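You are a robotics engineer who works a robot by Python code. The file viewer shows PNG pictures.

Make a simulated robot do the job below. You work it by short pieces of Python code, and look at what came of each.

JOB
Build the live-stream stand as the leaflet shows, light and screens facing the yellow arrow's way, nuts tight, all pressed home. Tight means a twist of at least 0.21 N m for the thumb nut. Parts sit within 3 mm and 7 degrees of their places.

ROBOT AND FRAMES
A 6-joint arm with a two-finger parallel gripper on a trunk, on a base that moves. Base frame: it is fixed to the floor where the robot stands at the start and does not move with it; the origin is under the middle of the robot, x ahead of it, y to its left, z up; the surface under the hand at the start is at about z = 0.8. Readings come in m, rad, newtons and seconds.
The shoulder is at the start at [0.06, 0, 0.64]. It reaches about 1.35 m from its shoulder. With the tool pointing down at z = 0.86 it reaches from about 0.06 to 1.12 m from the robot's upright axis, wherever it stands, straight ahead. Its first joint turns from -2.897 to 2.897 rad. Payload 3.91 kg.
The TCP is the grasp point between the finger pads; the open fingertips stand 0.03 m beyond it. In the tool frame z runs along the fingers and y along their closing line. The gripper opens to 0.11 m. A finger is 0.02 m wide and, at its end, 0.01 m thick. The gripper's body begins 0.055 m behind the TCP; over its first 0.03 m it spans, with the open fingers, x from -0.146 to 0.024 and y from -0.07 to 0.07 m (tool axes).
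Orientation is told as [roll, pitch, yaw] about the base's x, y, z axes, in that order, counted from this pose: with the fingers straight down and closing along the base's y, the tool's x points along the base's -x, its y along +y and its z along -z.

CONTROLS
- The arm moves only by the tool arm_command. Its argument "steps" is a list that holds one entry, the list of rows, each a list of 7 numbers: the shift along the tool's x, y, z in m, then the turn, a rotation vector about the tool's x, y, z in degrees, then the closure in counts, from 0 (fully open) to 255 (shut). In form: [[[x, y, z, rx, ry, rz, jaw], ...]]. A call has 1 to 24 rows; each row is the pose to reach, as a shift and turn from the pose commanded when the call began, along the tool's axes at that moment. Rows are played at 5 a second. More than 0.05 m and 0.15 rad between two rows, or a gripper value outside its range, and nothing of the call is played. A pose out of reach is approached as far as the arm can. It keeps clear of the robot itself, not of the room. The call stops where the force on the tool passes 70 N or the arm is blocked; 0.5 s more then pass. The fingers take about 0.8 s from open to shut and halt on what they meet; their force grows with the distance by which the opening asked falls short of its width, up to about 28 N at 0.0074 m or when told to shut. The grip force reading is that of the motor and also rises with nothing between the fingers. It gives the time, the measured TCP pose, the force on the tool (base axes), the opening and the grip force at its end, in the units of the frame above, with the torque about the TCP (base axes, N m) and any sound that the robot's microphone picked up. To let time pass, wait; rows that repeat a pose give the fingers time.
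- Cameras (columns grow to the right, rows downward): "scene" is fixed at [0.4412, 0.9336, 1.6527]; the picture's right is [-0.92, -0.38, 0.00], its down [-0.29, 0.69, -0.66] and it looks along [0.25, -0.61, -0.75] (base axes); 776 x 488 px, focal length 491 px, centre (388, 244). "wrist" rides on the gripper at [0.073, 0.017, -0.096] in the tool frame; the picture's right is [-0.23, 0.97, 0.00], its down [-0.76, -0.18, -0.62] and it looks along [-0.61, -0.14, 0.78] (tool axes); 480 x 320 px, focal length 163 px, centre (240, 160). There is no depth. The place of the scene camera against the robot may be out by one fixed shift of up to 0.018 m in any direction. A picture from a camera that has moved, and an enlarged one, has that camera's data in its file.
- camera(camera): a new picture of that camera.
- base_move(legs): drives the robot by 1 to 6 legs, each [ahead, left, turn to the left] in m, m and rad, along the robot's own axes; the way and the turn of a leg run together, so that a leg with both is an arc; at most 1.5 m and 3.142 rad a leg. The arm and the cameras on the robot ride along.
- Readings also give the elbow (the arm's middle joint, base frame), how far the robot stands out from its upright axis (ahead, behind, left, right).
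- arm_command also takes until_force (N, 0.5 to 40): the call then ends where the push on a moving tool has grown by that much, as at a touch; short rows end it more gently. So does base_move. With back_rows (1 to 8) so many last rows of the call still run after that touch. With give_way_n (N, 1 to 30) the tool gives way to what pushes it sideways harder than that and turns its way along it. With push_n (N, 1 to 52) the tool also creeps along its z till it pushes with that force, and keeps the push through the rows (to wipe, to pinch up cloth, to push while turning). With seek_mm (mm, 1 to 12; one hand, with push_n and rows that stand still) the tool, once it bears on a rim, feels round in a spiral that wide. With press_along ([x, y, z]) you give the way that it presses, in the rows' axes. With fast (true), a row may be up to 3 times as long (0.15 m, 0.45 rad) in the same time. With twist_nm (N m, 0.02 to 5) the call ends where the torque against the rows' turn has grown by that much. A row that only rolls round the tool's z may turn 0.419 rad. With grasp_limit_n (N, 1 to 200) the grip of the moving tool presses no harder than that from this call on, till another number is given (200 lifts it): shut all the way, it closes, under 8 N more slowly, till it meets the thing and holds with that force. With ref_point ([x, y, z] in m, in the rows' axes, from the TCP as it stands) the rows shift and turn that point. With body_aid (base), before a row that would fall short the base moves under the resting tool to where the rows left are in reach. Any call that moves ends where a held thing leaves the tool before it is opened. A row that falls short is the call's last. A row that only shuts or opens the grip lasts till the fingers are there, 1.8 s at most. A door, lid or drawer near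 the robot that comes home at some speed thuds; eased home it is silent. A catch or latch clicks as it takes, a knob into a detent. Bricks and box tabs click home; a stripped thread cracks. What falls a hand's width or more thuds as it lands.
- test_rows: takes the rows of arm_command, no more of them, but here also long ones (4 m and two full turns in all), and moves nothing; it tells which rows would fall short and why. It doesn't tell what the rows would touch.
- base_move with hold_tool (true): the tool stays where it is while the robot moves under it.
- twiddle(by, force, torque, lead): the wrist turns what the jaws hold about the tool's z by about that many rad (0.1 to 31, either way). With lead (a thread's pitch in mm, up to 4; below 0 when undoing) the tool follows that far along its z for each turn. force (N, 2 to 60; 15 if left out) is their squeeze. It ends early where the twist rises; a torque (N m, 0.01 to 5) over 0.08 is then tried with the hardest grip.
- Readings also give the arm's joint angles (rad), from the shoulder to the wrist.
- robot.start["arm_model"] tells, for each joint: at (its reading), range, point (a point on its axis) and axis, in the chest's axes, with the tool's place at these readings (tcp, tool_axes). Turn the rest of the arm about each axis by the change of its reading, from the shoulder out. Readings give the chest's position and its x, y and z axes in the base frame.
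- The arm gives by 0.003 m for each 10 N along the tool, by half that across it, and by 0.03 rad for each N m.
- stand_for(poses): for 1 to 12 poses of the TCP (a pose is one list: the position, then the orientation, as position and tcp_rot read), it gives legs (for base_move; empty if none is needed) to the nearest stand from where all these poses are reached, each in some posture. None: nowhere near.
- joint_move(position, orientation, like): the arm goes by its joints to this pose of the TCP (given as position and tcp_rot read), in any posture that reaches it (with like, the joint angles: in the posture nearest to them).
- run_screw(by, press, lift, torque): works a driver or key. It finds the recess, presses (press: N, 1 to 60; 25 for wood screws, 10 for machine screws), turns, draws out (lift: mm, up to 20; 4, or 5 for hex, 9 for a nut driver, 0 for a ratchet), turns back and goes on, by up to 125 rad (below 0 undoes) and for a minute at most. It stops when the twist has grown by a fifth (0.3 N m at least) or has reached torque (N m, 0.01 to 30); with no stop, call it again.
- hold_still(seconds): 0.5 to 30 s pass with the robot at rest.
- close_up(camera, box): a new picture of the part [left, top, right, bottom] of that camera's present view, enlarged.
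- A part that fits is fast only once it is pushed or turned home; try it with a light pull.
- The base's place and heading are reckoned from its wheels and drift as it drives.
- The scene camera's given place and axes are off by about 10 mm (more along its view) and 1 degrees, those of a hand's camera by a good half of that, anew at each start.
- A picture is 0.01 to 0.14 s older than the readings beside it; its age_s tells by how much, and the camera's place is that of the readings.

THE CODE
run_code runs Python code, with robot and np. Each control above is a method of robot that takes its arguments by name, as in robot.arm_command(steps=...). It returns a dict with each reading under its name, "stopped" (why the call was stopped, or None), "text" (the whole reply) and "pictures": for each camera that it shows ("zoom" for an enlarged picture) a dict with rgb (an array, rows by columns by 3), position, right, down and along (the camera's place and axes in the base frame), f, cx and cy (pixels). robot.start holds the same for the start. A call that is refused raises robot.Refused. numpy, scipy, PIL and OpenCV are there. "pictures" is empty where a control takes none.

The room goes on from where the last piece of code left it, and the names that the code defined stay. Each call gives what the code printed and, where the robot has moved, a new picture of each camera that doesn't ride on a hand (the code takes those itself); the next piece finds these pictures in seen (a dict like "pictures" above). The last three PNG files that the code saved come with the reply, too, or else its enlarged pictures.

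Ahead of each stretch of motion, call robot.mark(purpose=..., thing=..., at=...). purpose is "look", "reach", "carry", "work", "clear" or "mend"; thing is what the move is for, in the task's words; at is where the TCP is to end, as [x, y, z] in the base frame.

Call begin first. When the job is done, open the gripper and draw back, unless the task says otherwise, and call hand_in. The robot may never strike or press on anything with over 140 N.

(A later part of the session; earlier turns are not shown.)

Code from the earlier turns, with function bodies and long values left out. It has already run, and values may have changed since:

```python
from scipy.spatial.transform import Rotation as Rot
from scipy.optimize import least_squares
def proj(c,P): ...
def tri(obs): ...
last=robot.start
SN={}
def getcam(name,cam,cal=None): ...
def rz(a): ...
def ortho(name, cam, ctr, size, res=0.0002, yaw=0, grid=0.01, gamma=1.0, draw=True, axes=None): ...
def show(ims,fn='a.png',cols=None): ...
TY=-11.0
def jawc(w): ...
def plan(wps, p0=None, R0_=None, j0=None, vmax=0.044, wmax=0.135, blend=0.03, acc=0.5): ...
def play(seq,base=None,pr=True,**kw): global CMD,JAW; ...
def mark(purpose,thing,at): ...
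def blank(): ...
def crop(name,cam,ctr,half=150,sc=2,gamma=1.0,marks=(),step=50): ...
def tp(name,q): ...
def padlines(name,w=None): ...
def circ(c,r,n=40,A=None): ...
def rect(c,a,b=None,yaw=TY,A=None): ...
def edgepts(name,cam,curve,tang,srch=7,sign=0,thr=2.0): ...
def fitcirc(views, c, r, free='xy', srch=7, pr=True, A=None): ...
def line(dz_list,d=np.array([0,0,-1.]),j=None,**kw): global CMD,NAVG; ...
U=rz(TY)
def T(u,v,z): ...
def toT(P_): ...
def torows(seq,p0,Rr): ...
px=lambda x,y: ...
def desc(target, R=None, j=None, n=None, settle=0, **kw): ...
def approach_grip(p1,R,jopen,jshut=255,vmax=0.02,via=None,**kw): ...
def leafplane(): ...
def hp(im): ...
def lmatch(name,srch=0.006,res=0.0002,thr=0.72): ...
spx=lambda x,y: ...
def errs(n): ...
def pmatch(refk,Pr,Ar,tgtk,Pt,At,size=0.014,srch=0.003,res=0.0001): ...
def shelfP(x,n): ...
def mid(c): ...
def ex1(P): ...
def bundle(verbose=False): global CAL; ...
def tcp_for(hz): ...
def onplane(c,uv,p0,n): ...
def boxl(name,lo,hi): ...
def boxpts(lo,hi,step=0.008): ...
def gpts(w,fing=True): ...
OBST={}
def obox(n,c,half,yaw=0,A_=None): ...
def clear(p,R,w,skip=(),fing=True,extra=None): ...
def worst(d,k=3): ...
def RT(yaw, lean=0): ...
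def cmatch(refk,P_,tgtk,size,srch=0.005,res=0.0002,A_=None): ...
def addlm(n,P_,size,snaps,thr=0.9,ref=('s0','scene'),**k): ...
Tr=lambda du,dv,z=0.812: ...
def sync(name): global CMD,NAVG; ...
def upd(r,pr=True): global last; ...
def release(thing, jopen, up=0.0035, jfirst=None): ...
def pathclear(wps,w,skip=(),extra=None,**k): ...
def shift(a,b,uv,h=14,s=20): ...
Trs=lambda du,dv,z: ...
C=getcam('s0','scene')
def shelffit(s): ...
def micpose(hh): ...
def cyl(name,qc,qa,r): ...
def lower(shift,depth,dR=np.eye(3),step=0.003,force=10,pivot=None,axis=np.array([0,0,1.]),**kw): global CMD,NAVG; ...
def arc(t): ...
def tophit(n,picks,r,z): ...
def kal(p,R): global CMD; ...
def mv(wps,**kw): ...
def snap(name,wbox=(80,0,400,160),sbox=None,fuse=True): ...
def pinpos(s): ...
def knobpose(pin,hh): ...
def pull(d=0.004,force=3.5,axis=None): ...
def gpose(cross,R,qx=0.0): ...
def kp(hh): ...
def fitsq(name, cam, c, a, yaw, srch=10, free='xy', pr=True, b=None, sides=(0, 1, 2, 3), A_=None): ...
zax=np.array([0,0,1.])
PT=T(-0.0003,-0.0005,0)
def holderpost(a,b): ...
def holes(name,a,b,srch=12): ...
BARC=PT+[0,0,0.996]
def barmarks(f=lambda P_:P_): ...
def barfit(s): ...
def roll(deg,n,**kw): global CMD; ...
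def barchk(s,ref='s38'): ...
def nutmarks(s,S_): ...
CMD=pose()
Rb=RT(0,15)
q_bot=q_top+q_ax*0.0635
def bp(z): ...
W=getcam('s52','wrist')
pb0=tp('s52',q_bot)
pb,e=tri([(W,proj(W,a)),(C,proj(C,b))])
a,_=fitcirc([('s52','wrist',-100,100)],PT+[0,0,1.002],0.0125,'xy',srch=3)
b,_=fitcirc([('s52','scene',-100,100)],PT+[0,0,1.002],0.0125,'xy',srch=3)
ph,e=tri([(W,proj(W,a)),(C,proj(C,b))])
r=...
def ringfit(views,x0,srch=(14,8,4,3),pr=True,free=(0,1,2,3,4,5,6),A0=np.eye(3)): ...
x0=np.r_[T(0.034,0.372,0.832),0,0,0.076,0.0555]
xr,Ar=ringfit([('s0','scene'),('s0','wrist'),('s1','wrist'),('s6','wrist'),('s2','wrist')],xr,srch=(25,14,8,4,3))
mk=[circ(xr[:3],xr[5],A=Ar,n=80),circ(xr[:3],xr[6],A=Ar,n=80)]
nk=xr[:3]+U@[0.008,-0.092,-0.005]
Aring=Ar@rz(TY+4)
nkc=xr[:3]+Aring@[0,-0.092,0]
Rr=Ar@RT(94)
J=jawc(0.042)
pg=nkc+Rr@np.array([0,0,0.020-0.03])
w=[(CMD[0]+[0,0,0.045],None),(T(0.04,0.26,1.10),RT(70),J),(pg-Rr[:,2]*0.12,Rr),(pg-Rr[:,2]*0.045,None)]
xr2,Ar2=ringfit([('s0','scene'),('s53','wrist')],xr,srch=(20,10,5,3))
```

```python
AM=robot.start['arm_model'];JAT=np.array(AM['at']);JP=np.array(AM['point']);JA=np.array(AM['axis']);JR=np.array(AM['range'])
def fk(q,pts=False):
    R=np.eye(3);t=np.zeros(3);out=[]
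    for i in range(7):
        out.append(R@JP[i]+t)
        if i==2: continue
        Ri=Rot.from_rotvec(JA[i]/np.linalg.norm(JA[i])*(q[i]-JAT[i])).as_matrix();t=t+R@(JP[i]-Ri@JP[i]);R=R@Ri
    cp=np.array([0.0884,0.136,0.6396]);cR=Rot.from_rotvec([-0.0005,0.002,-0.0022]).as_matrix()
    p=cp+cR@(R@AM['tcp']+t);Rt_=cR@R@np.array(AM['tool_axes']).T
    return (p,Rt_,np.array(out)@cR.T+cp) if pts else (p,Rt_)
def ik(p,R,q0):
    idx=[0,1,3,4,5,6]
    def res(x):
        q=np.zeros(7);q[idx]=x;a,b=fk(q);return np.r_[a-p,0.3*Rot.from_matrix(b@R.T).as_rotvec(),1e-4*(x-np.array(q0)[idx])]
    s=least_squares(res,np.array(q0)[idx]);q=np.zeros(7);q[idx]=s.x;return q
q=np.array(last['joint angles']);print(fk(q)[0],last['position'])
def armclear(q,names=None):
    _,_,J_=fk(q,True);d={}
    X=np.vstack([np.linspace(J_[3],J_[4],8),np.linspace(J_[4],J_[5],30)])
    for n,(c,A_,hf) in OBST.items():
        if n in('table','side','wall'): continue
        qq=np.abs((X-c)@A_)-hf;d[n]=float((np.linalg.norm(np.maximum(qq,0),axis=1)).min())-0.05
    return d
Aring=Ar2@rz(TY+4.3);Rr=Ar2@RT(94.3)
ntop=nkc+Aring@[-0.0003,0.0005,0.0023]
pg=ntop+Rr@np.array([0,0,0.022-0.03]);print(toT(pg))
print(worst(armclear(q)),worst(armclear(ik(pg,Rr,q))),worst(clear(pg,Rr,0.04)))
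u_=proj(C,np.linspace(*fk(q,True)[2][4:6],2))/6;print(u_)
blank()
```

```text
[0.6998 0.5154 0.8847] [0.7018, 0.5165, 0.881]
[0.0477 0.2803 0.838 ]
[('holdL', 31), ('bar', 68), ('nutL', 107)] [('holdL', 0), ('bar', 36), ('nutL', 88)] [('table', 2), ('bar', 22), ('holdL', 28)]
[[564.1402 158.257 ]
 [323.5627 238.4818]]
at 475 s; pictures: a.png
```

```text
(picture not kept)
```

```python
def pathcheck(wps,w,base=None,q0=None,extra=None,skip=(),**k):
    b=CMD if base is None else base
    seq=plan(wps,*b,**k);q=np.array(last['joint angles']) if q0 is None else q0;d={};Q_=[]
    for i,(p,R,j) in enumerate(seq):
        q=ik(p,R,q);Q_.append(q)
        for pre,dd in (('',clear(p,R,w,skip,extra=extra)),('arm-',armclear(q))):
            for n,v in dd.items():
                if v<d.get(pre+n,(9,))[0]: d[pre+n]=(v,i)
    Q_=np.array(Q_)
    print(len(seq),[(n,round(v[0]*1000),v[1]) for n,v in sorted(d.items(),key=lambda t:t[1][0])[:5]])
    print(' end q',np.round(Q_[-1],2),'max step',np.round(np.abs(np.diff(Q_,axis=0)).max(0),2),'min |q6| %.2f'%np.abs(Q_[:,5]).min(),'limit margin %.2f'%np.minimum(Q_-JR[:,0],JR[:,1]-Q_)[:,[0,1,3,4,5,6]].min())
    return Q_[-1]
Rr=Ar2@RT(94.3,-12)
sockc=nkc+Aring@[-0.0003,-0.0005,0.0023-0.013]      # on the socket's axis, level with the fingers
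pg=sockc-Rr@np.array([0,0,0.0215])
mouth=nkc+Aring@[-0.0003,-0.0135,0.0023-0.013]
q_mouth=Rr.T@(mouth-pg);RingInTool=Rr.T@Aring;q_rc=Rr.T@(xr2[:3]-pg);print(q_mouth,q_rc)
Afin=U@np.array([[0,0,-1],[-1,0,0],[0,1,0.]])   # ring x -> right, y -> up, face -> toward the arrow
Rfin=Afin@RingInTool.T;print(np.linalg.det(Afin),Rfin)
def rp(z): return PT+[0,0,z]-Rfin@q_mouth
ringp=np.vstack([circ(q_rc+RingInTool@[0,0,dz],0.08,A=RingInTool) for dz in (0,-0.021)]+[q_mouth+boxpts([-0.013,0,-0.013],[0.013,0.027,0.013])@RingInTool.T])
qg=pathcheck([(pg-Rr[:,2]*0.03,Rr),(pg,Rr)],0.04,vmax=0.015)
Rmid=Rot.from_matrix([Rr,Rfin]).mean([0.35,0.65]).as_matrix()
wc=[(pg+[0,0.012,0.07],None),(T(0.01,0.30,1.10),Rmid),(T(-0.025,0.10,1.15),Rfin),(rp(1.11),None),(rp(1.072),None)]
pathcheck(wc,0.026,base=(pg,Rr),q0=qg,extra=ringp,skip=('table',));blank()
```

```text
[ 0.0127 -0.      0.0242] [-0.0882 -0.0005 -0.0083]
1.0000000000000007 [[-0.2041  0.1908  0.9602]
 [ 0.0397  0.9816 -0.1866]
 [-0.9781  0.     -0.2079]]
6 [('table', 1, 5), ('holdL', 15, 0), ('bar', 17, 0), ('arm-holdL', 24, 5), ('arm-bar', 56, 5)]
 end q [-0.6   0.32  0.    1.61 -0.11  1.39 -0.84] max step [0.02 0.02 0.   0.01 0.06 0.03 0.03] min |q6| 1.35 limit margin 0.60
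24 [('pole', 6, 23), ('holdL', 15, 5), ('arm-holdL', 34, 0), ('bar', 39, 0), ('mic', 57, 23)]
 end q [-0.5  -0.44  0.    2.21 -1.49  0.67  1.63] max step [0.08 0.06 0.   0.07 0.14 0.08 0.2 ] min |q6| 0.67 limit margin 0.35
at 475 s; pictures: a.png
```

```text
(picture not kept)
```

```python
pg=sockc-Rr@np.array([0,0,0.023]);q_mouth=Rr.T@(mouth-pg);q_rc=Rr.T@(xr2[:3]-pg)
approach_grip(pg,Rr,jawc(0.038),via=pg-Rr[:,2]*0.028,vmax=0.015)
assert 0.022<last['gripper_width']<0.029
mark('carry','ring light',rp(1.051))
wc=[(pg+[0,0.012,0.07],None),(T(0.01,0.30,1.10),Rmid),(T(-0.025,0.10,1.15),Rfin),(rp(1.11),None),(rp(1.075),None)]
mv(wc,test=True);blank()
```

```text
t 476.9 p [0.7009, 0.5238, 0.8408] rpy [ 4.  11.  84.2] F [0.3, -0.1, -0.7] T [-0.04, -0.05, 0.0] w 0.0256 27.8 | None ['mean force: [-0.06, 0.2, -0.1]']
24 rows; every row is in reach
at 477 s; pictures: scene, a.png
```

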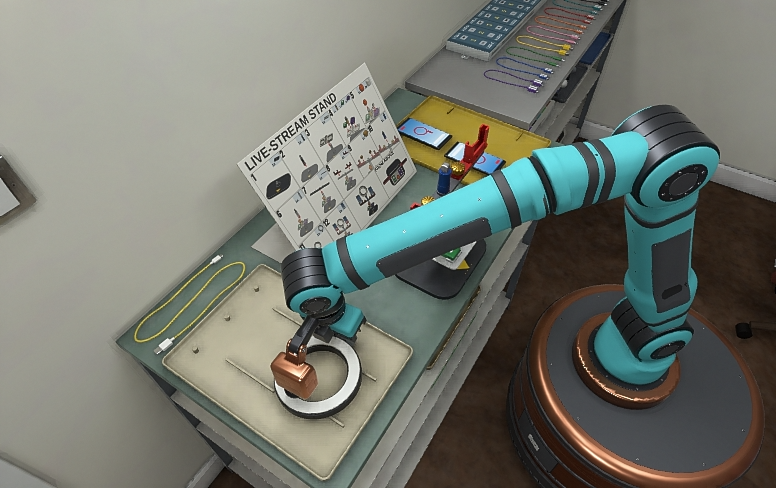

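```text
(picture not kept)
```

```python
mv(wc)
snap('s54',wbox=(80,0,400,160),sbox=(385,70,512,228))
def ringmarks(s):
    A_=SN[s]['Rt']@RingInTool;m_=tp(s,q_mouth);Am=A_[:,[0,2,1]]
    return [circ(tp(s,q_rc),0.0773,A=A_,n=80),circ(tp(s,q_rc),0.0568,A=A_,n=80),rect(m_,0.026,A=Am),rect(m_,0.0126,A=Am),rect(PT+[0,0,1.065],0.009),circ(PT+[0,0,1.051],0.012)]
mk=ringmarks('s54')
show([crop('s54','wrist',PT+[0,0,1.07],(260,230),1.3,marks=mk,gamma=0.7),crop('s54','scene',PT+[0,0,1.13],(280,330),1.0,marks=mk,gamma=0.8,step=100)])
```

```text
t 482.9 p [0.5765, 0.2567, 1.0949] rpy [  1.4 -78.3 -11.7] F [0.3, 0.1, -2.2] T [-0.01, 0.05, 0.01] w 0.0256 28.1 | None []
read-cmd [ 0.  -0.2  2.1] [ 3.7 -6.5 10.5]
cam-cmd [ 0.7 -0.4  0.5] [2.  1.6 1.7]
at 483 s; pictures: scene, a.png
```

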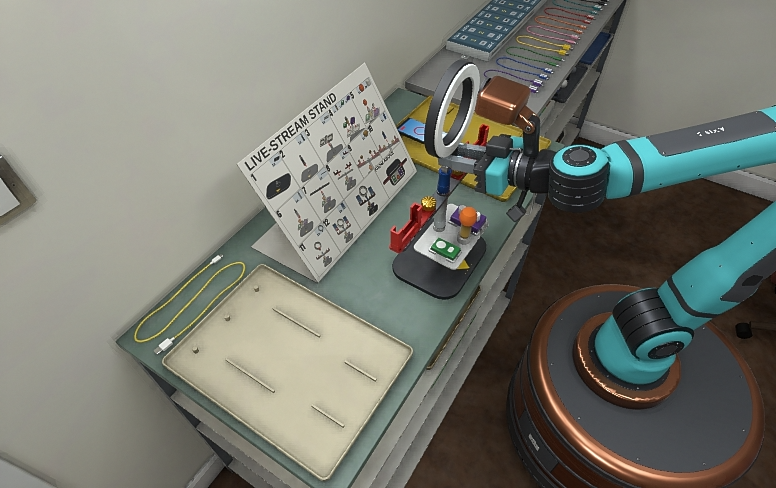

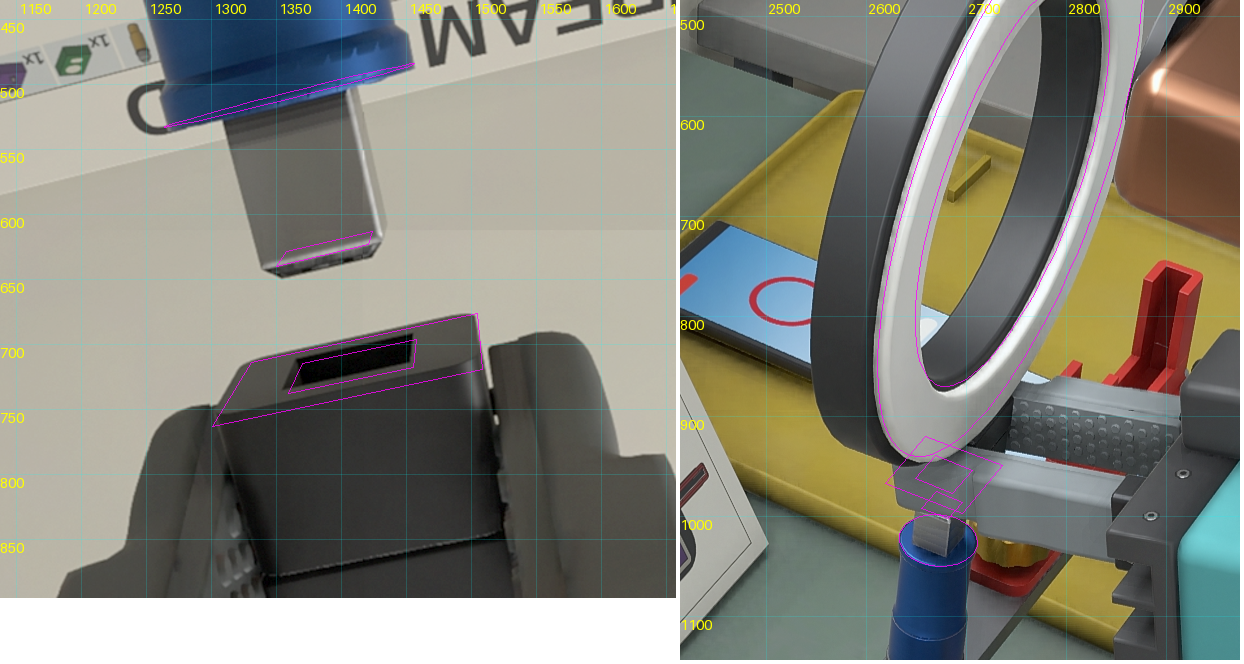

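```python
A0=SN['s54']['Rt']@RingInTool;rc0=tp('s54',q_rc)
xf,Af=ringfit([('s54','scene')],np.r_[rc0,0,0,0.0773,0.0568],srch=(6,4,3),free=(0,2,3,4),A0=A0)
print((xf[:3]-rc0)@U)
m0=tp('s54',q_mouth);m1=xf[:3]+Af@(A0.T@(m0-rc0));print('mouth pred',toT(m0),'fit',toT(m1))
bs,_=fitcirc([('s54','scene',-100,100)],PT+[0,0,1.051],0.012,'xy',srch=3);print(toT(bs))
dv=bs-C['p'];dv[2]=0;dv/=np.linalg.norm(dv);latb=np.array([-dv[1],dv[0],0]);print('scene lateral',(m1-bs)@latb,latb@U)
W=getcam('s54','wrist')
mw=onplane(W,(1408,713),m0,U[:,0]);sw=onplane(W,(1388.5,631),PT,U[:,0]);print(toT(mw),toT(sw));blank()
```

```text
ring [-0.0111 -0.0016  1.1805] tilt [0.7892 1.7688] radii [0.0773 0.0568] med 0.9346475587703168 [52, 110]
[ 0.      0.     -0.0018]
mouth pred [ 0.0001 -0.0005  1.0769] fit [ 0.0016 -0.0001  1.0752]
circle [0.5984 0.2526 1.051 ] r 0.0120 med res 0.58 n 52
[-0.0004 -0.0006  1.051 ]
scene lateral 0.002037799369219002 [0.9118 0.4107 0.    ]
[ 0.0001 -0.0006  1.0764] [-0.0003 -0.0006  1.0656]
at 483 s; pictures: a.png
```

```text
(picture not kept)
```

```python
Am=A0[:,[0,2,1]]
nb=[rect(m0,0.026,A=Am),rect(m0+A0[:,1]*0.0177,0.026,A=Am),rect(m0+A0[:,1]*0.029,0.026,A=Am)]
fo_=[tp('s54',[[.01,0.0224,0.005],[.01,0.0224,.0295],[-.01,0.0224,.0295],[-.01,0.0224,0.005]])]
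show([crop('s54','scene',m0+[0,0,0.008],(90,75),5,marks=nb+fo_+padlines('s54',0.026),gamma=0.6,step=1000),crop('s54','scene',m0+[0,0,0.008],(90,75),3,gamma=0.6,step=1000)])
```

```text
at 483 s; pictures: a.png
```

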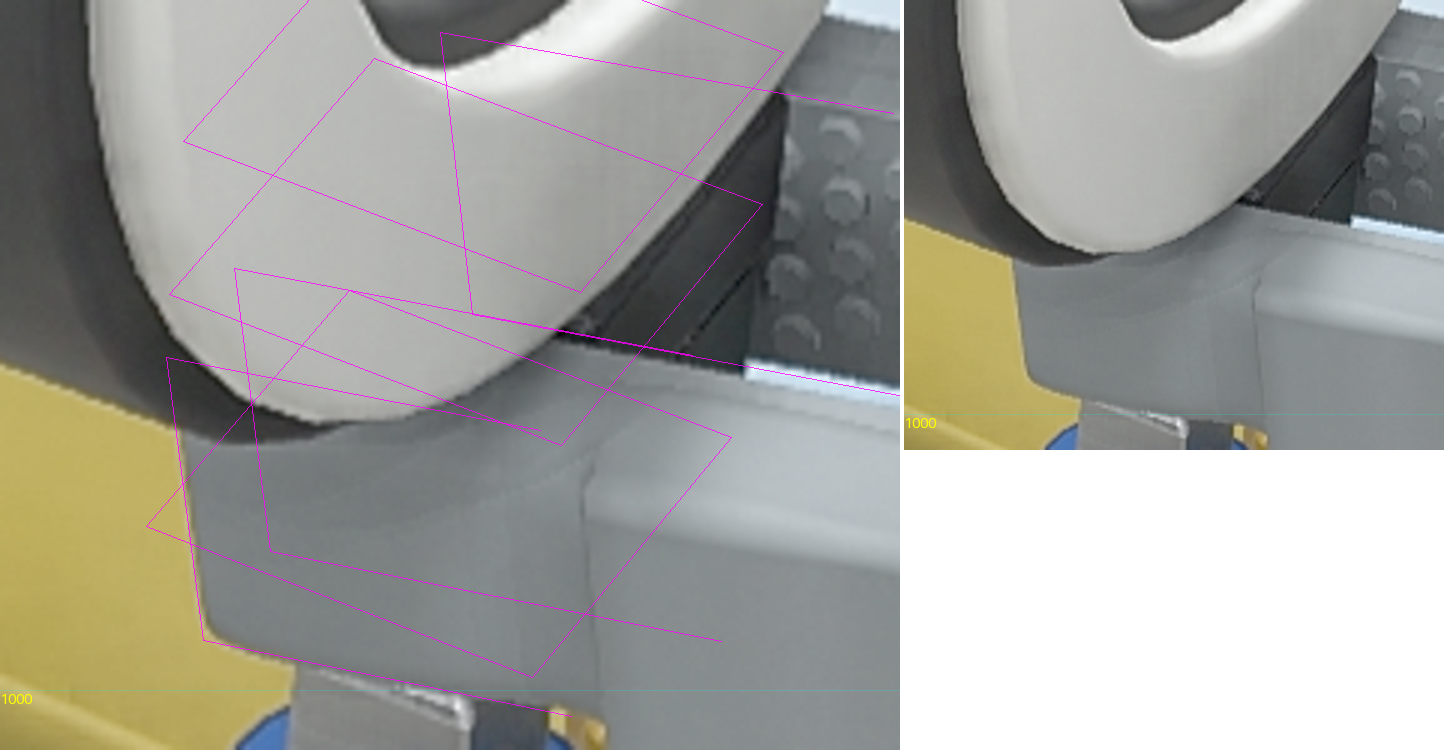

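```python
r=lower(U@[0.0001,0,0],0.034,dR=Rfin@CMD[1].T,pivot=m0,force=15)
if 'snap' in r['text']:
    mark('work','ring light',CMD[0]);r=line([0.0005,0.001,0.001,0.001],d=zax)
snap('s55',wbox=(160,50,320,160),sbox=(385,70,512,228),fuse=False)
show([crop('s55','wrist',(1400,700),(200,170),1.2,gamma=0.7),crop('s55','scene',PT+[0,0,1.11],(280,330),0.7,gamma=0.8,step=1000)])
```

```text
t 485.1 p [0.5773, 0.2561, 1.0849] rpy [  1.3 -78.6 -12.3] F [-0.8, -0.6, 0.6] T [0.01, -0.05, 0.01] w 0.0256 27.4 | stopped in row 8: the force on the tool changed by as much as was asked; the commanded pos []
went down 9.8 mm
at 485 s; pictures: scene, a.png
```

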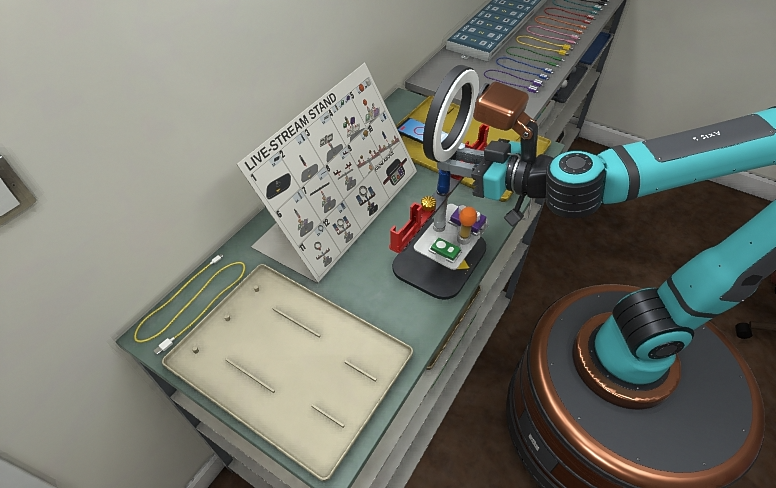

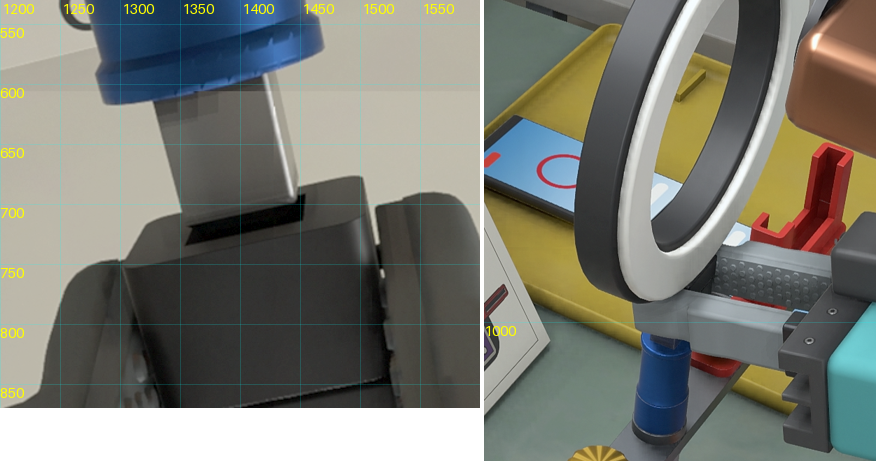

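```python
show([crop('s55','wrist',(1405,712),(85,50),6,gamma=0.45,step=20),crop('s54','wrist',(1400,670),(85,75),3.5,gamma=0.45,step=20)])
```

```text
at 485 s; pictures: a.png
```

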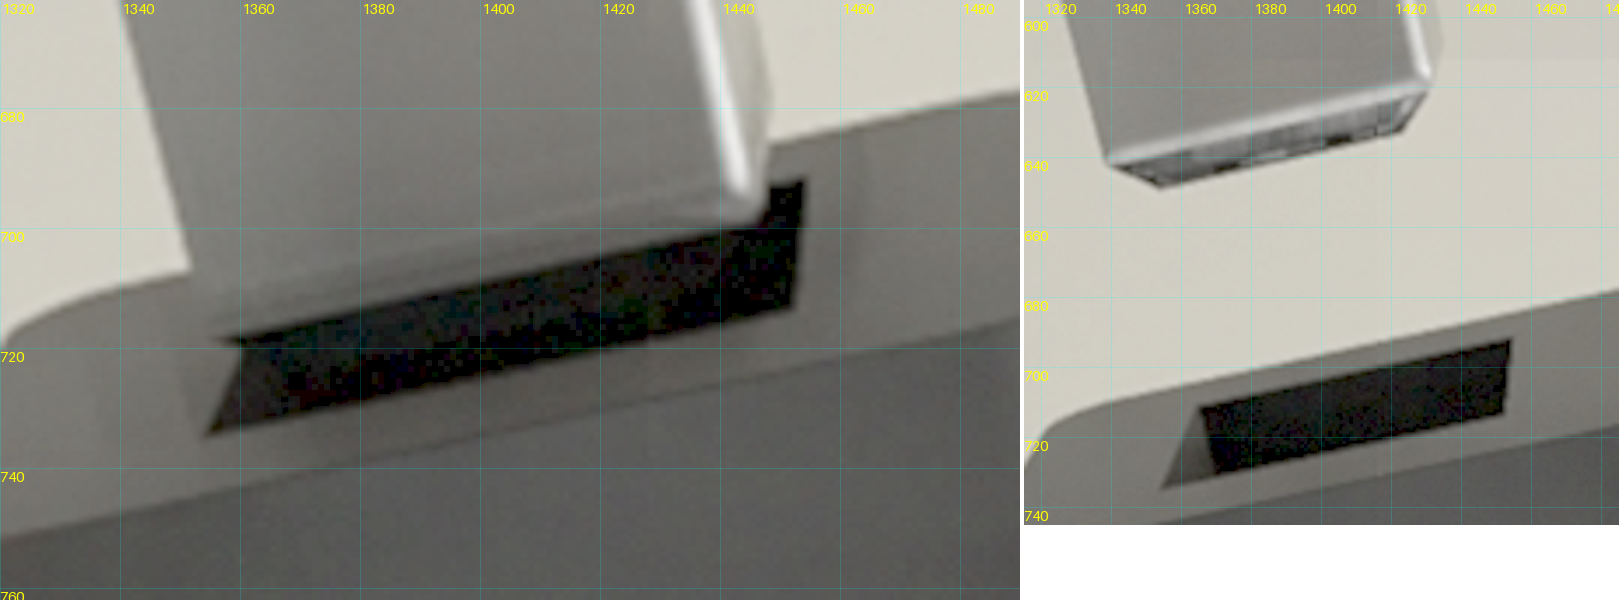

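```python
mark('mend','ring light',CMD[0]+U@[0.003,-0.0004,-0.015])
b=CMD;p0=b[0]+U@[0.003,-0.0004,0]
seq=[(b[0]+U@[0.001,-0.0002,0.002],b[1],255),(p0+[0,0,0.002],b[1],255)]+[(p0-[0,0,z],b[1],255) for z in (0,0.002,0.005,0.008,0.011,0.014,0.017,0.020,0.022,0.022)]
r=play(seq,base=b,until_force=13)
if r['stopped']: CMD=(np.r_[p0[:2],r['position'][2]],b[1])
print(b[0][2]-r['position'][2])
if 'snap' in r['text']:
    mark('work','ring light',CMD[0]);r=line([0.0005,0.001,0.001,0.001],d=zax)
snap('s56',wbox=(160,50,320,160),sbox=(385,70,512,228),fuse=False)
show([crop('s56','wrist',(1400,700),(200,170),1.2,gamma=0.7),crop('s56','scene',PT+[0,0,1.11],(280,330),0.7,gamma=0.8,step=1000)])
```

```text
t 487.6 p [0.5807, 0.2558, 1.0734] rpy [  0.9 -78.7 -11.9] F [-0.5, 1.9, -4.9] T [0.04, 0.03, 0.0] w 0.0256 27.9 | stopped in row 10: the force on the tool changed by as much as was asked; the commanded po []
0.011500000000000066
at 488 s; pictures: scene, a.png
```

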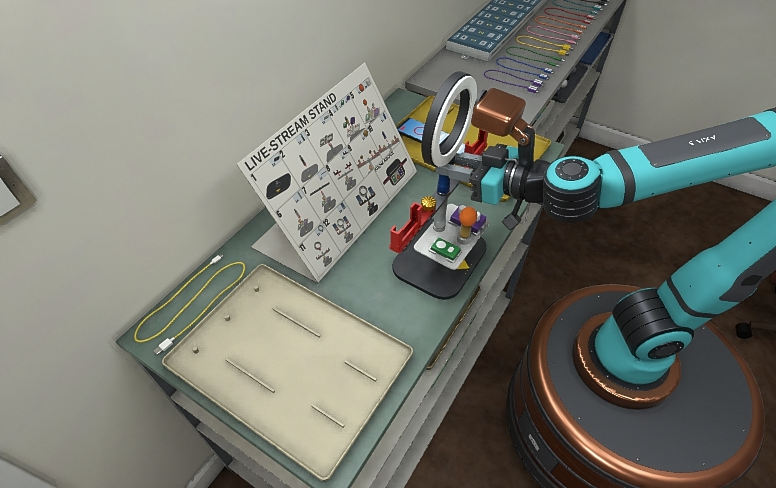

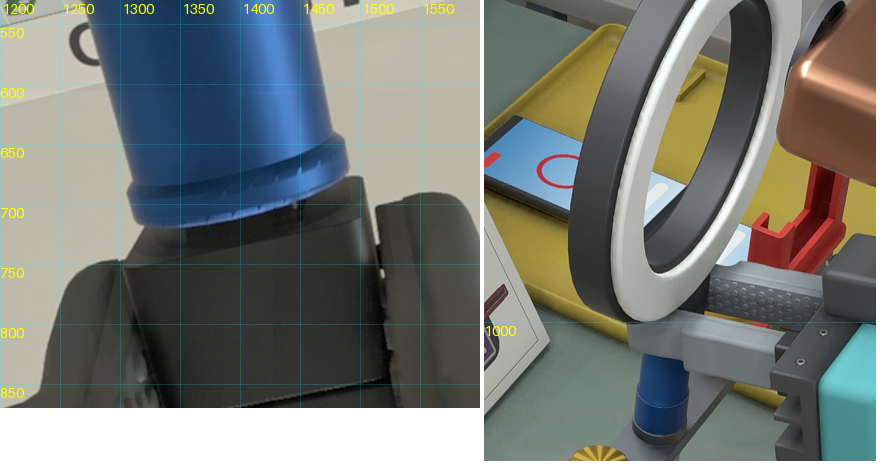

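```python
mark('work','ring light',CMD[0]-[0,0,0.003])
r=lower([0,0.0002,0],0.011,force=28,step=0.002)
if 'snap' in r['text']:
    r=line([0.0005,0.001,0.001,0.001],d=zax)
snap('s57',wbox=(160,50,320,160),sbox=(385,70,512,228),fuse=False)
show([crop('s57','wrist',(1400,700),(200,170),1.2,gamma=0.7)])
```

```text
t 489.3 p [0.5786, 0.2565, 1.0681] rpy [ -0.1 -79.1 -11. ] F [1.5, 0.1, 20.2] T [-0.05, -0.4, 0.0] w 0.0256 28.5 | None ['heard: snap']
went down 5.3 mm
t 490.2 p [0.5787, 0.2562, 1.0681] rpy [  0.2 -79.  -11.3] F [1.5, 0.6, 16.5] T [0.01, -0.36, 0.04] w 0.0256 28.4 | None ['mean force: [1.27, 0.3, 16.43]']
at 490 s; pictures: scene, a.png
```

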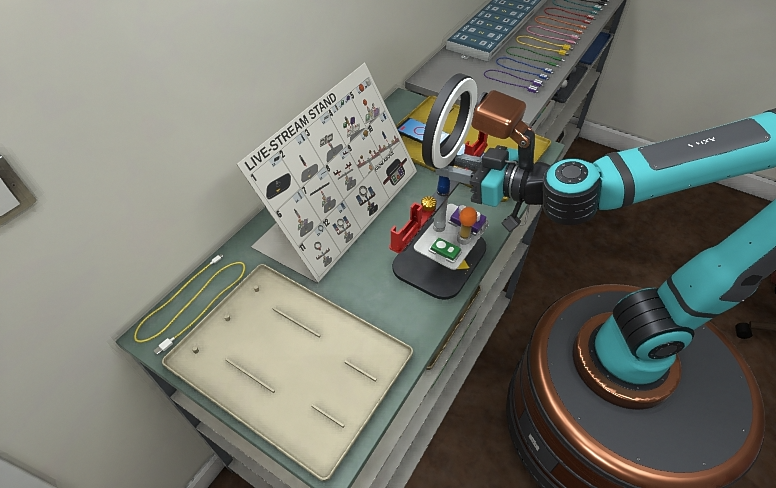

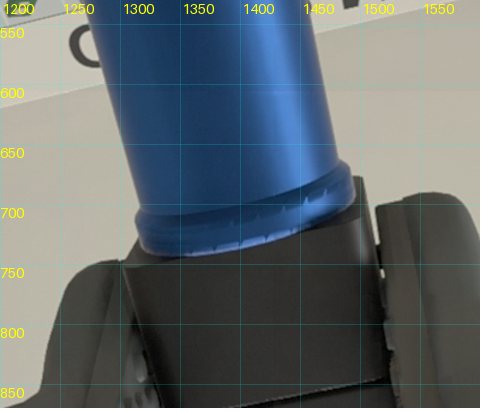

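```python
r=line([0.003,0.0056,0.0056,0.0056],d=zax)
PH={}
for n,c0,views in (('A',T(0.0585,-0.333,0.8188),[('s0','scene'),('s9','wrist'),('s1','wrist')]),('B',T(0.235,-0.355,0.8186),[('s0','scene'),('s16','wrist')])):
    for v in views:
        cc,yw=fitsq(*v,c0,0.130,TY-2,b=0.065,free='xytab',srch=10);print('  ',n,v,toT(cc))
        if v[1]=='scene': PH[n]=(cc,yw)
show([ortho('s0','scene',PH['A'][0],(0.17,0.09),res=0.00022,yaw=PH['A'][1]),ortho('s0','scene',PH['B'][0],(0.17,0.09),res=0.00022,yaw=PH['B'][1]),ortho('s29','wrist',PH['A'][0],(0.17,0.09),res=0.00022,yaw=PH['A'][1]),ortho('s16','wrist',PH['B'][0],(0.17,0.09),res=0.00022,yaw=PH['B'][1])],cols=2)
```

```text
t 491.1 p [0.5802, 0.2558, 1.0694] rpy [ -0.2 -78.4 -10.9] F [-0.8, 0.2, 2.0] T [0.02, -0.13, -0.01] w 0.0256 28.3 | None ['mean force: [-0.05, 0.23, 2.51]']
rect [ 0.5922 -0.0847  0.8188] yaw -13.28 size 0.1309 0.0657 med 0.04
   A ('s0', 'scene') [ 0.0578 -0.3328  0.8188]
rect [ 0.5925 -0.0849  0.8188] yaw -13.25 size 0.1299 0.0660 med 0.05
   A ('s9', 'wrist') [ 0.0582 -0.333   0.8188]
rect [ 0.5954 -0.0856  0.8188] yaw -13.35 size 0.1414 0.0660 med 0.05
   A ('s1', 'wrist') [ 0.0612 -0.3331  0.8188]
rect [ 0.7635 -0.1406  0.8186] yaw -13.78 size 0.1288 0.0660 med 0.04
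   B ('s0', 'scene') [ 0.2366 -0.355   0.8186]
rect [ 0.7639 -0.1405  0.8186] yaw -14.03 size 0.1289 0.0662 med 0.11
   B ('s16', 'wrist') [ 0.237  -0.3548  0.8186]
at 491 s; pictures: scene, a.png
```

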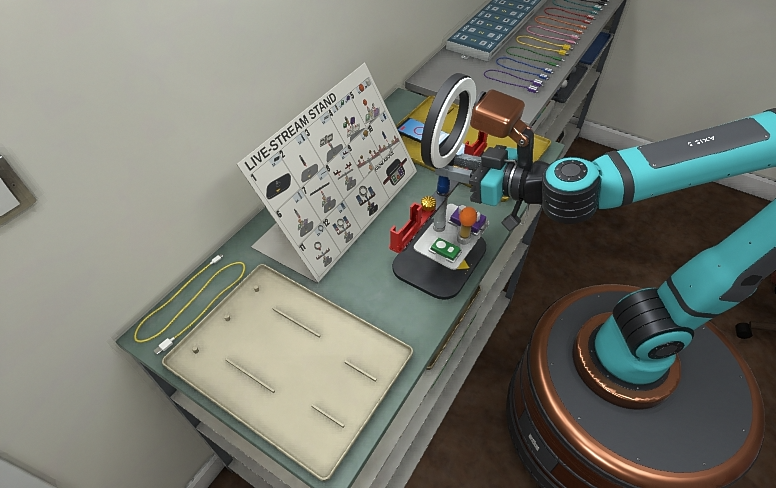

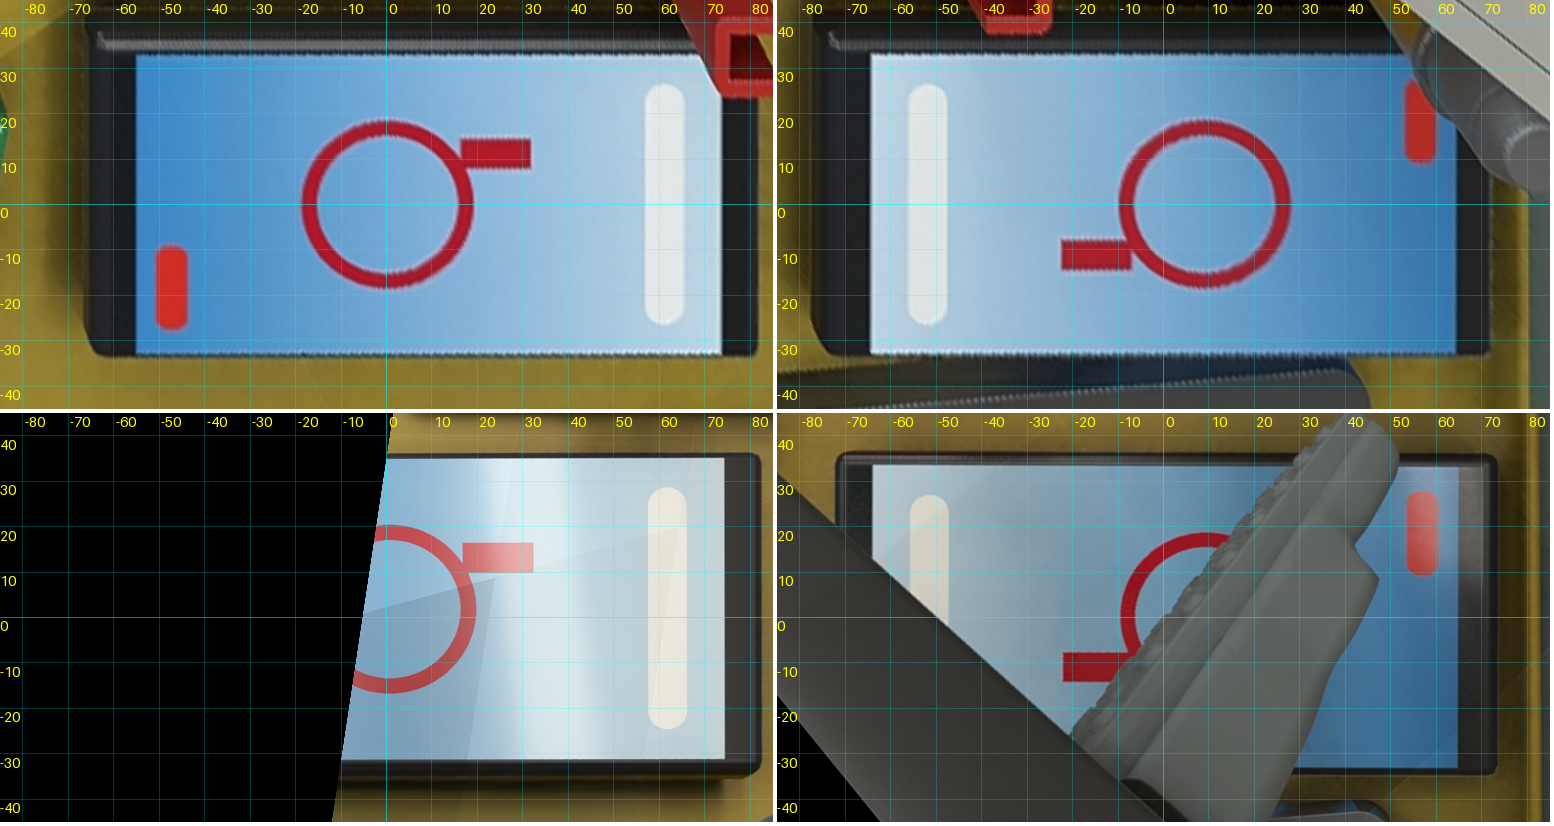

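```python
r=line([0.0015,0.003,0.003,0.003],d=zax)
pA=PH['A'][0]+rz(-13.27)@[0.0093,0,0];yA=-13.27-TY-180
pB=PH['B'][0].copy();yB=-13.85-TY
obox('ring',(0,0,1.156),(0.012,0.08,0.08));obox('neck',(0,0,1.065),(0.013,0.013,0.014))
LE=-6
def phonegrasp(pc,yaw,s=0.0):
    R=RT(yaw,LE);Rp=RT(yaw)      # Rp: x to the phone's foot, z into the screen
    p=pc+Rp@[s,0,0.0115]-R@[0,0,0.03]
    return p,R,R.T@Rp,R.T@(pc-p)
Rpf=U@np.array([[0,0,1],[0,1,0],[-1,0,0.]])
def phonepose(v,zb,PinT,qc,Rw=np.eye(3),u=0):
    R=Rw@Rpf@PinT.T
    foot=qc+PinT@[0.073,0,0.0045]
    return BARC*[1,1,0]+U@[u,v,zb]-R@foot,R
qnow=np.array(last['joint angles'])
for nm,pc,yaw,v in (('B',pB,yB,-0.1357),('A',pA,yA,0.1357),('B',pB,yB,0.1357),('A',pA,yA,-0.1357)):
    p,R,PinT,qc=phonegrasp(pc,yaw)
    q=ik(p,R,np.array([0.4,0.3,0,1.5,0,1.4,2.9 if nm=='A' else -0.2]));pf,Rf_=phonepose(v,1.0,PinT,qc)
    q2=ik(pf,Rf_,qnow);q3=ik(pf+[0,0,0.06],Rf_,q2)
    print(nm,v,np.round(q,2),worst(clear(p,R,0.085,skip=('phone'+nm,))),worst(armclear(q),2),'\n   ',np.round(q2,2),np.round(q3,2),worst(clear(pf,Rf_,0.085)))
blank()
```

```text
t 492.0 p [0.5805, 0.2557, 1.0697] rpy [ -0.5 -77.9 -10.6] F [-0.7, 1.3, -8.0] T [0.08, 0.09, 0.0] w 0.0256 28.1 | None ['mean force: [-0.98, 0.86, -6.96]']
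B -0.1357 [ 0.38  0.31  0.    1.62 -0.01  1.32 -0.14] [('table', 2), ('wall', 21), ('rimL', 47)] [('leaflet', 90), ('holdR', 110)] 
    [-0.1  -0.57  0.    2.35 -1.88  0.31  1.93] [-0.1  -0.58  0.    2.24 -1.52  0.29  1.54] [('ring', -3), ('holdR', 18), ('nutR', 44)]
A 0.1357 [ 0.41 -0.04  0.    2.06  0.02  1.02  2.95] [('table', 2), ('rimL', 31), ('phoneB', 87)] [('holdR', 94), ('bar', 115)] 
    [-0.75 -0.25  0.    2.14 -1.68  0.94  1.89] [-0.75 -0.27  0.    2.05 -1.59  0.94  1.75] [('ring', -3), ('holdL', 18), ('nutL', 44)]
B 0.1357 [ 0.38  0.31  0.    1.62 -0.01  1.32 -0.14] [('table', 2), ('wall', 21), ('rimL', 47)] [('leaflet', 90), ('holdR', 110)] 
    [-0.75 -0.25  0.    2.14 -1.68  0.94  1.89] [-0.75 -0.27  0.    2.05 -1.59  0.94  1.75] [('ring', -3), ('holdL', 18), ('nutL', 44)]
A -0.1357 [ 0.41 -0.04  0.    2.06  0.02  1.02  2.95] [('table', 2), ('rimL', 31), ('phoneB', 87)] [('holdR', 94), ('bar', 115)] 
    [-0.1  -0.57  0.    2.35 -1.88  0.31  1.93] [-0.1  -0.58  0.    2.24 -1.52  0.29  1.54] [('ring', -3), ('holdR', 18), ('nutR', 44)]
at 492 s; pictures: scene, a.png
```

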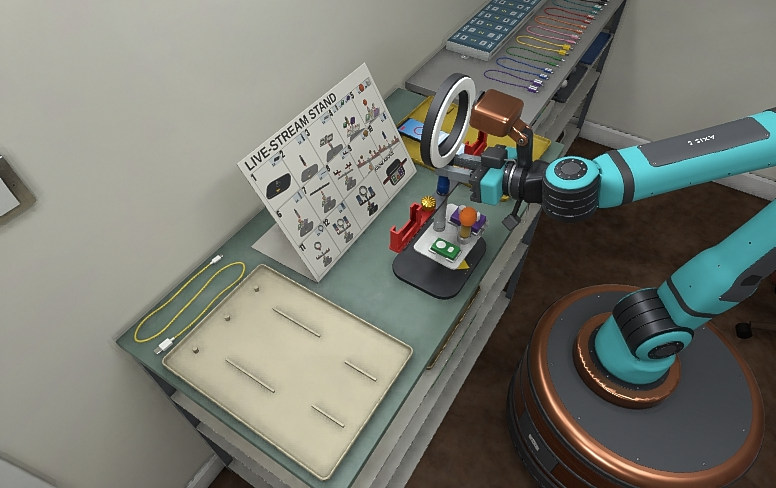

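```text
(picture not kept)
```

```python
release('ring light',jawc(0.04),up=-0.0018)
OBST.pop('ring')
for i,a in enumerate(np.arange(0,360,20)):
    OBST['ring%d'%i]=(T(0,0.0675*np.cos(np.radians(a)),1.156+0.0675*np.sin(np.radians(a))),U@Rot.from_euler('x',a,degrees=True).as_matrix(),np.array([0.012,0.0125,0.013]))
pg,Rg,PinT,qc=phonegrasp(pB,yB);J=jawc(0.086)
mark('reach','phone',pg)
w=[(CMD[0]-CMD[1][:,2]*0.06,None),(T(-0.075,-0.20,1.10),RT(0,45)),(T(0.05,-0.33,1.03),RT(-3,12),J),(pg+[0,0,0.11],Rg),(pg+[0,0,0.04],None)]
pathcheck(w,0.05);mv(w,test=True);blank()
```

```text
19 [('ring14', 0, 0), ('ring13', 1, 0), ('ring12', 2, 0), ('ring15', 2, 0), ('neck', 11, 0)]
 end q [ 0.38  0.3   0.    1.57 -0.01  1.38 -0.14] max step [0.18 0.1  0.   0.08 0.36 0.11 0.39] min |q6| 0.66 limit margin 0.30
19 rows; every row is in reach
at 493 s; pictures: scene, a.png
```

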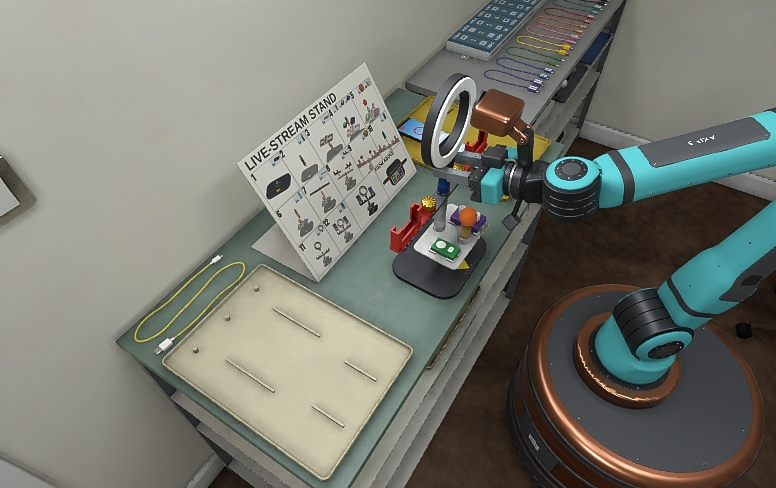

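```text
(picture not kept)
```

```python
w=[(CMD[0]-U[:,0]*0.068,None),(T(-0.085,-0.20,1.10),RT(0,45)),(T(0.05,-0.33,1.03),RT(-3,12),J),(pg+[0,0,0.11],Rg),(pg+[0,0,0.04],None)]
pathcheck(w[1:],0.06,base=(w[0][0],CMD[1]));mv(w)
snap('s58',wbox=(80,0,400,160),sbox=(380,60,510,300))
barchk('s58')
cc,yw=fitsq('s58','wrist',pB,0.1286,-13.85,b=0.066,free='xyt',srch=14,sides=(1,2,3));print(toT(cc))
show([crop('s58','wrist',(1440,560),(650,450),0.6,marks=[rect(cc,0.1286,0.066,yaw=yw)],step=200),crop('s58','scene',T(0,0,1.03),(380,650),0.6,step=1000)])
```

```text
18 [('wall', 21, 15), ('phoneB', 27, 17), ('holdR', 29, 6), ('table', 42, 17), ('neck', 42, 1)]
 end q [ 0.38  0.3   0.    1.57 -0.01  1.38 -0.14] max step [0.18 0.1  0.   0.08 0.35 0.11 0.39] min |q6| 0.66 limit margin 0.28
t 497.5 p [0.7651, -0.1438, 0.8792] rpy [  0.2   5.9 -14. ] F [0.6, -0.8, 0.3] T [-0.02, -0.02, -0.01] w 0.0858 0.0 | None []
read-cmd [-1.4 -2.4  2.3] [ 2.5 -2.4 -3.6]
cam-cmd [-1.4 -0.  -0.5] [ 0.8  1.4 -1.8]
bar ends [(-1.7, -0.3, 0.99), (-2.3, 6.3, 0.5), (4.0, 2.3, 0.99)]
rect [ 0.7641 -0.1402  0.8186] yaw -14.06 size 0.1286 0.0660 med 0.05
[ 0.2371 -0.3545  0.8186]
at 498 s; pictures: scene, a.png
```

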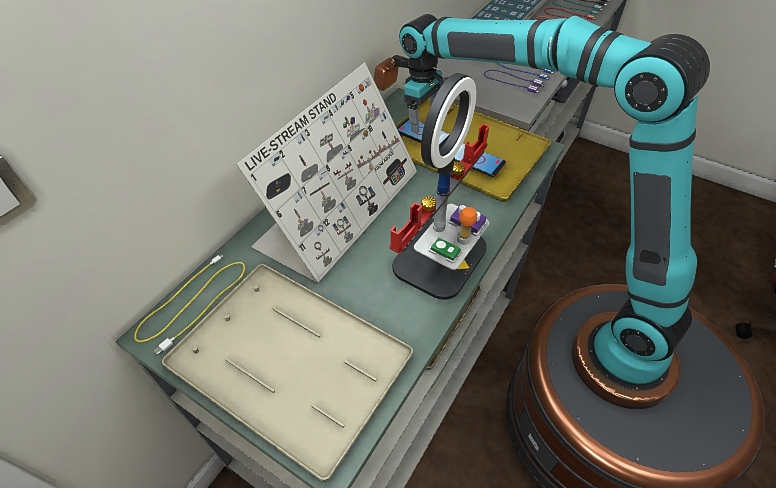

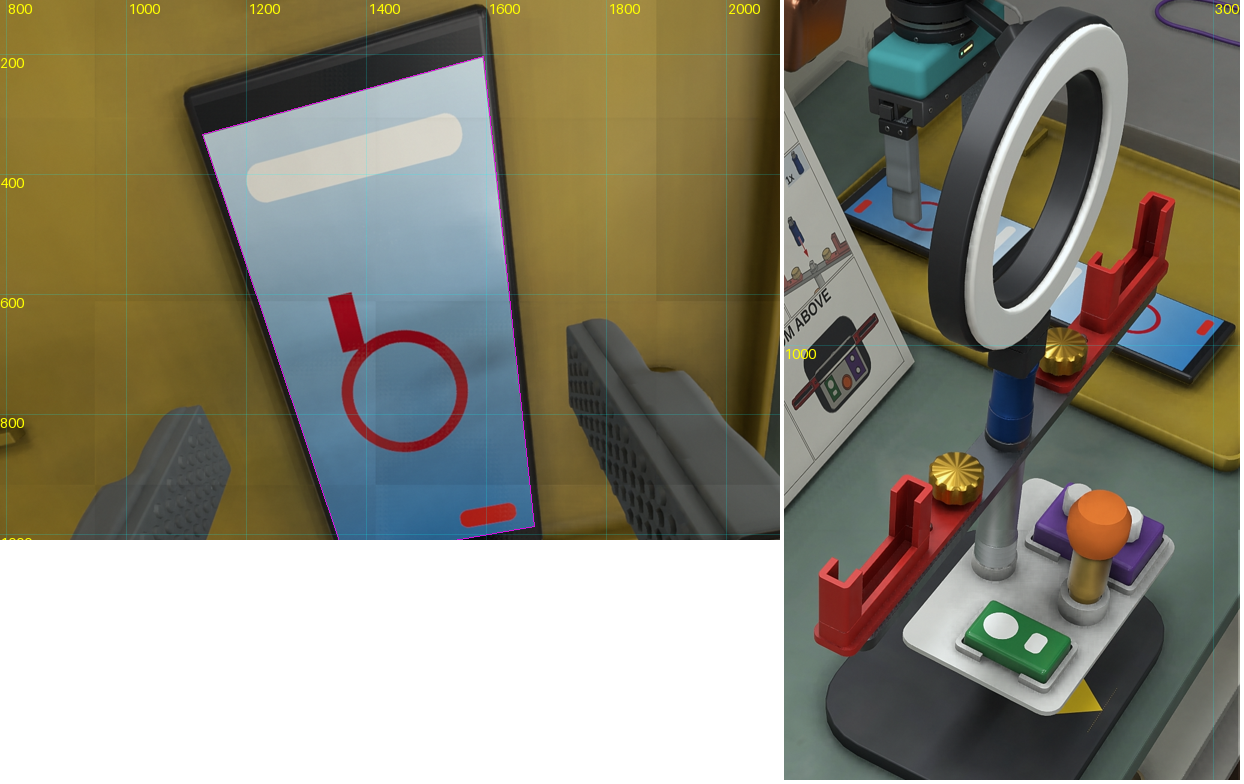

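```python
show([ortho('s58','scene',T(0,s*0.1357,1.0438),(0.036,0.1),res=0.000125,yaw=TY,grid=0.005) for s in (1,-1)]+[ortho('s37','wrist',T(0,0.1357,1.0438),(0.036,0.1),res=0.000125,yaw=TY,grid=0.005)])
```

```text
at 498 s; pictures: a.png
```

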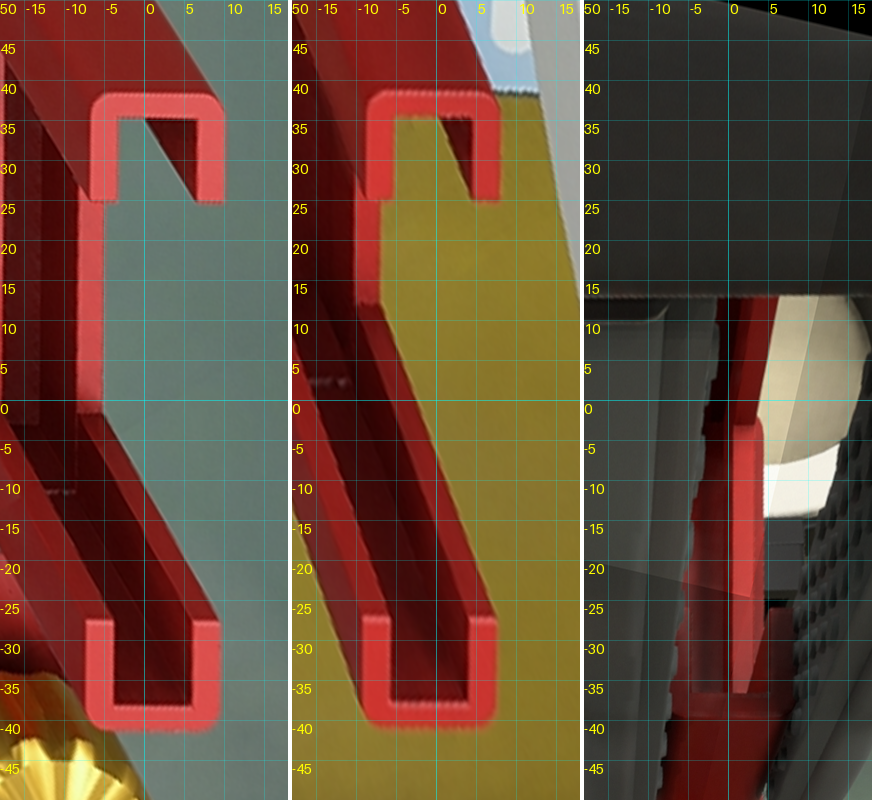

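```python
pg,Rg,PinT,qc=phonegrasp(cc,yw-TY)
SLOT={1:T(0.0008,0.1353,1.0448),-1:T(-0.0009,-0.1357,1.0448)}
def phonepose(side_,dz,u=0):
    R=rz(-0.4)@Rpf@PinT.T;foot=qc+PinT@[0.073,0,0.0045]
    return SLOT[side_]+U@[u,0,dz]-R@foot,R
php=qc+boxpts([-0.073,-0.035,0],[0.073,0.035,0.009],0.006)@PinT.T
pf,Rf_=phonepose(1,0.008)
wc=[(pg+[0,0,0.09],None),(T(0.03,-0.32,1.06),RT(0,25)),(T(-0.085,-0.17,1.15),RT(0,55)),(T(-0.085,0.10,1.15),Rf_),(phonepose(1,0.028,-0.03)[0],None),(phonepose(1,0.025)[0],None),(pf,None)]
OBST.pop('phoneB')
pathcheck(wc,0.07,base=(pg,Rg),extra=php,skip=('table',))
approach_grip(pg,Rg,J,via=pg+[0,0,0.022],vmax=0.015)
mv(wc,test=True);blank()
```

```text
23 [('ring0', 4, 21), ('ring17', 4, 21), ('holdL', 8, 22), ('ring16', 14, 22), ('ring1', 18, 20)]
 end q [-0.75 -0.27  0.    2.06 -1.6   0.94  1.77] max step [0.18 0.1  0.   0.08 0.28 0.08 0.31] min |q6| 0.73 limit margin 0.45
t 499.8 p [0.7679, -0.1414, 0.8358] rpy [  0.2   5.9 -14. ] F [0.1, 0.3, 1.1] T [-0.07, -0.05, 0.01] w 0.0715 28.0 | None ['mean force: [0.14, 0.08, 0.59]']
23 rows; every row is in reach
at 500 s; pictures: scene, a.png
```

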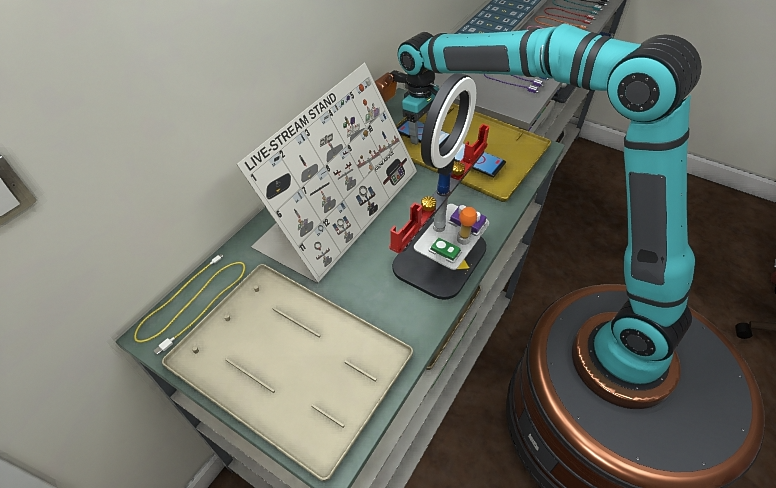

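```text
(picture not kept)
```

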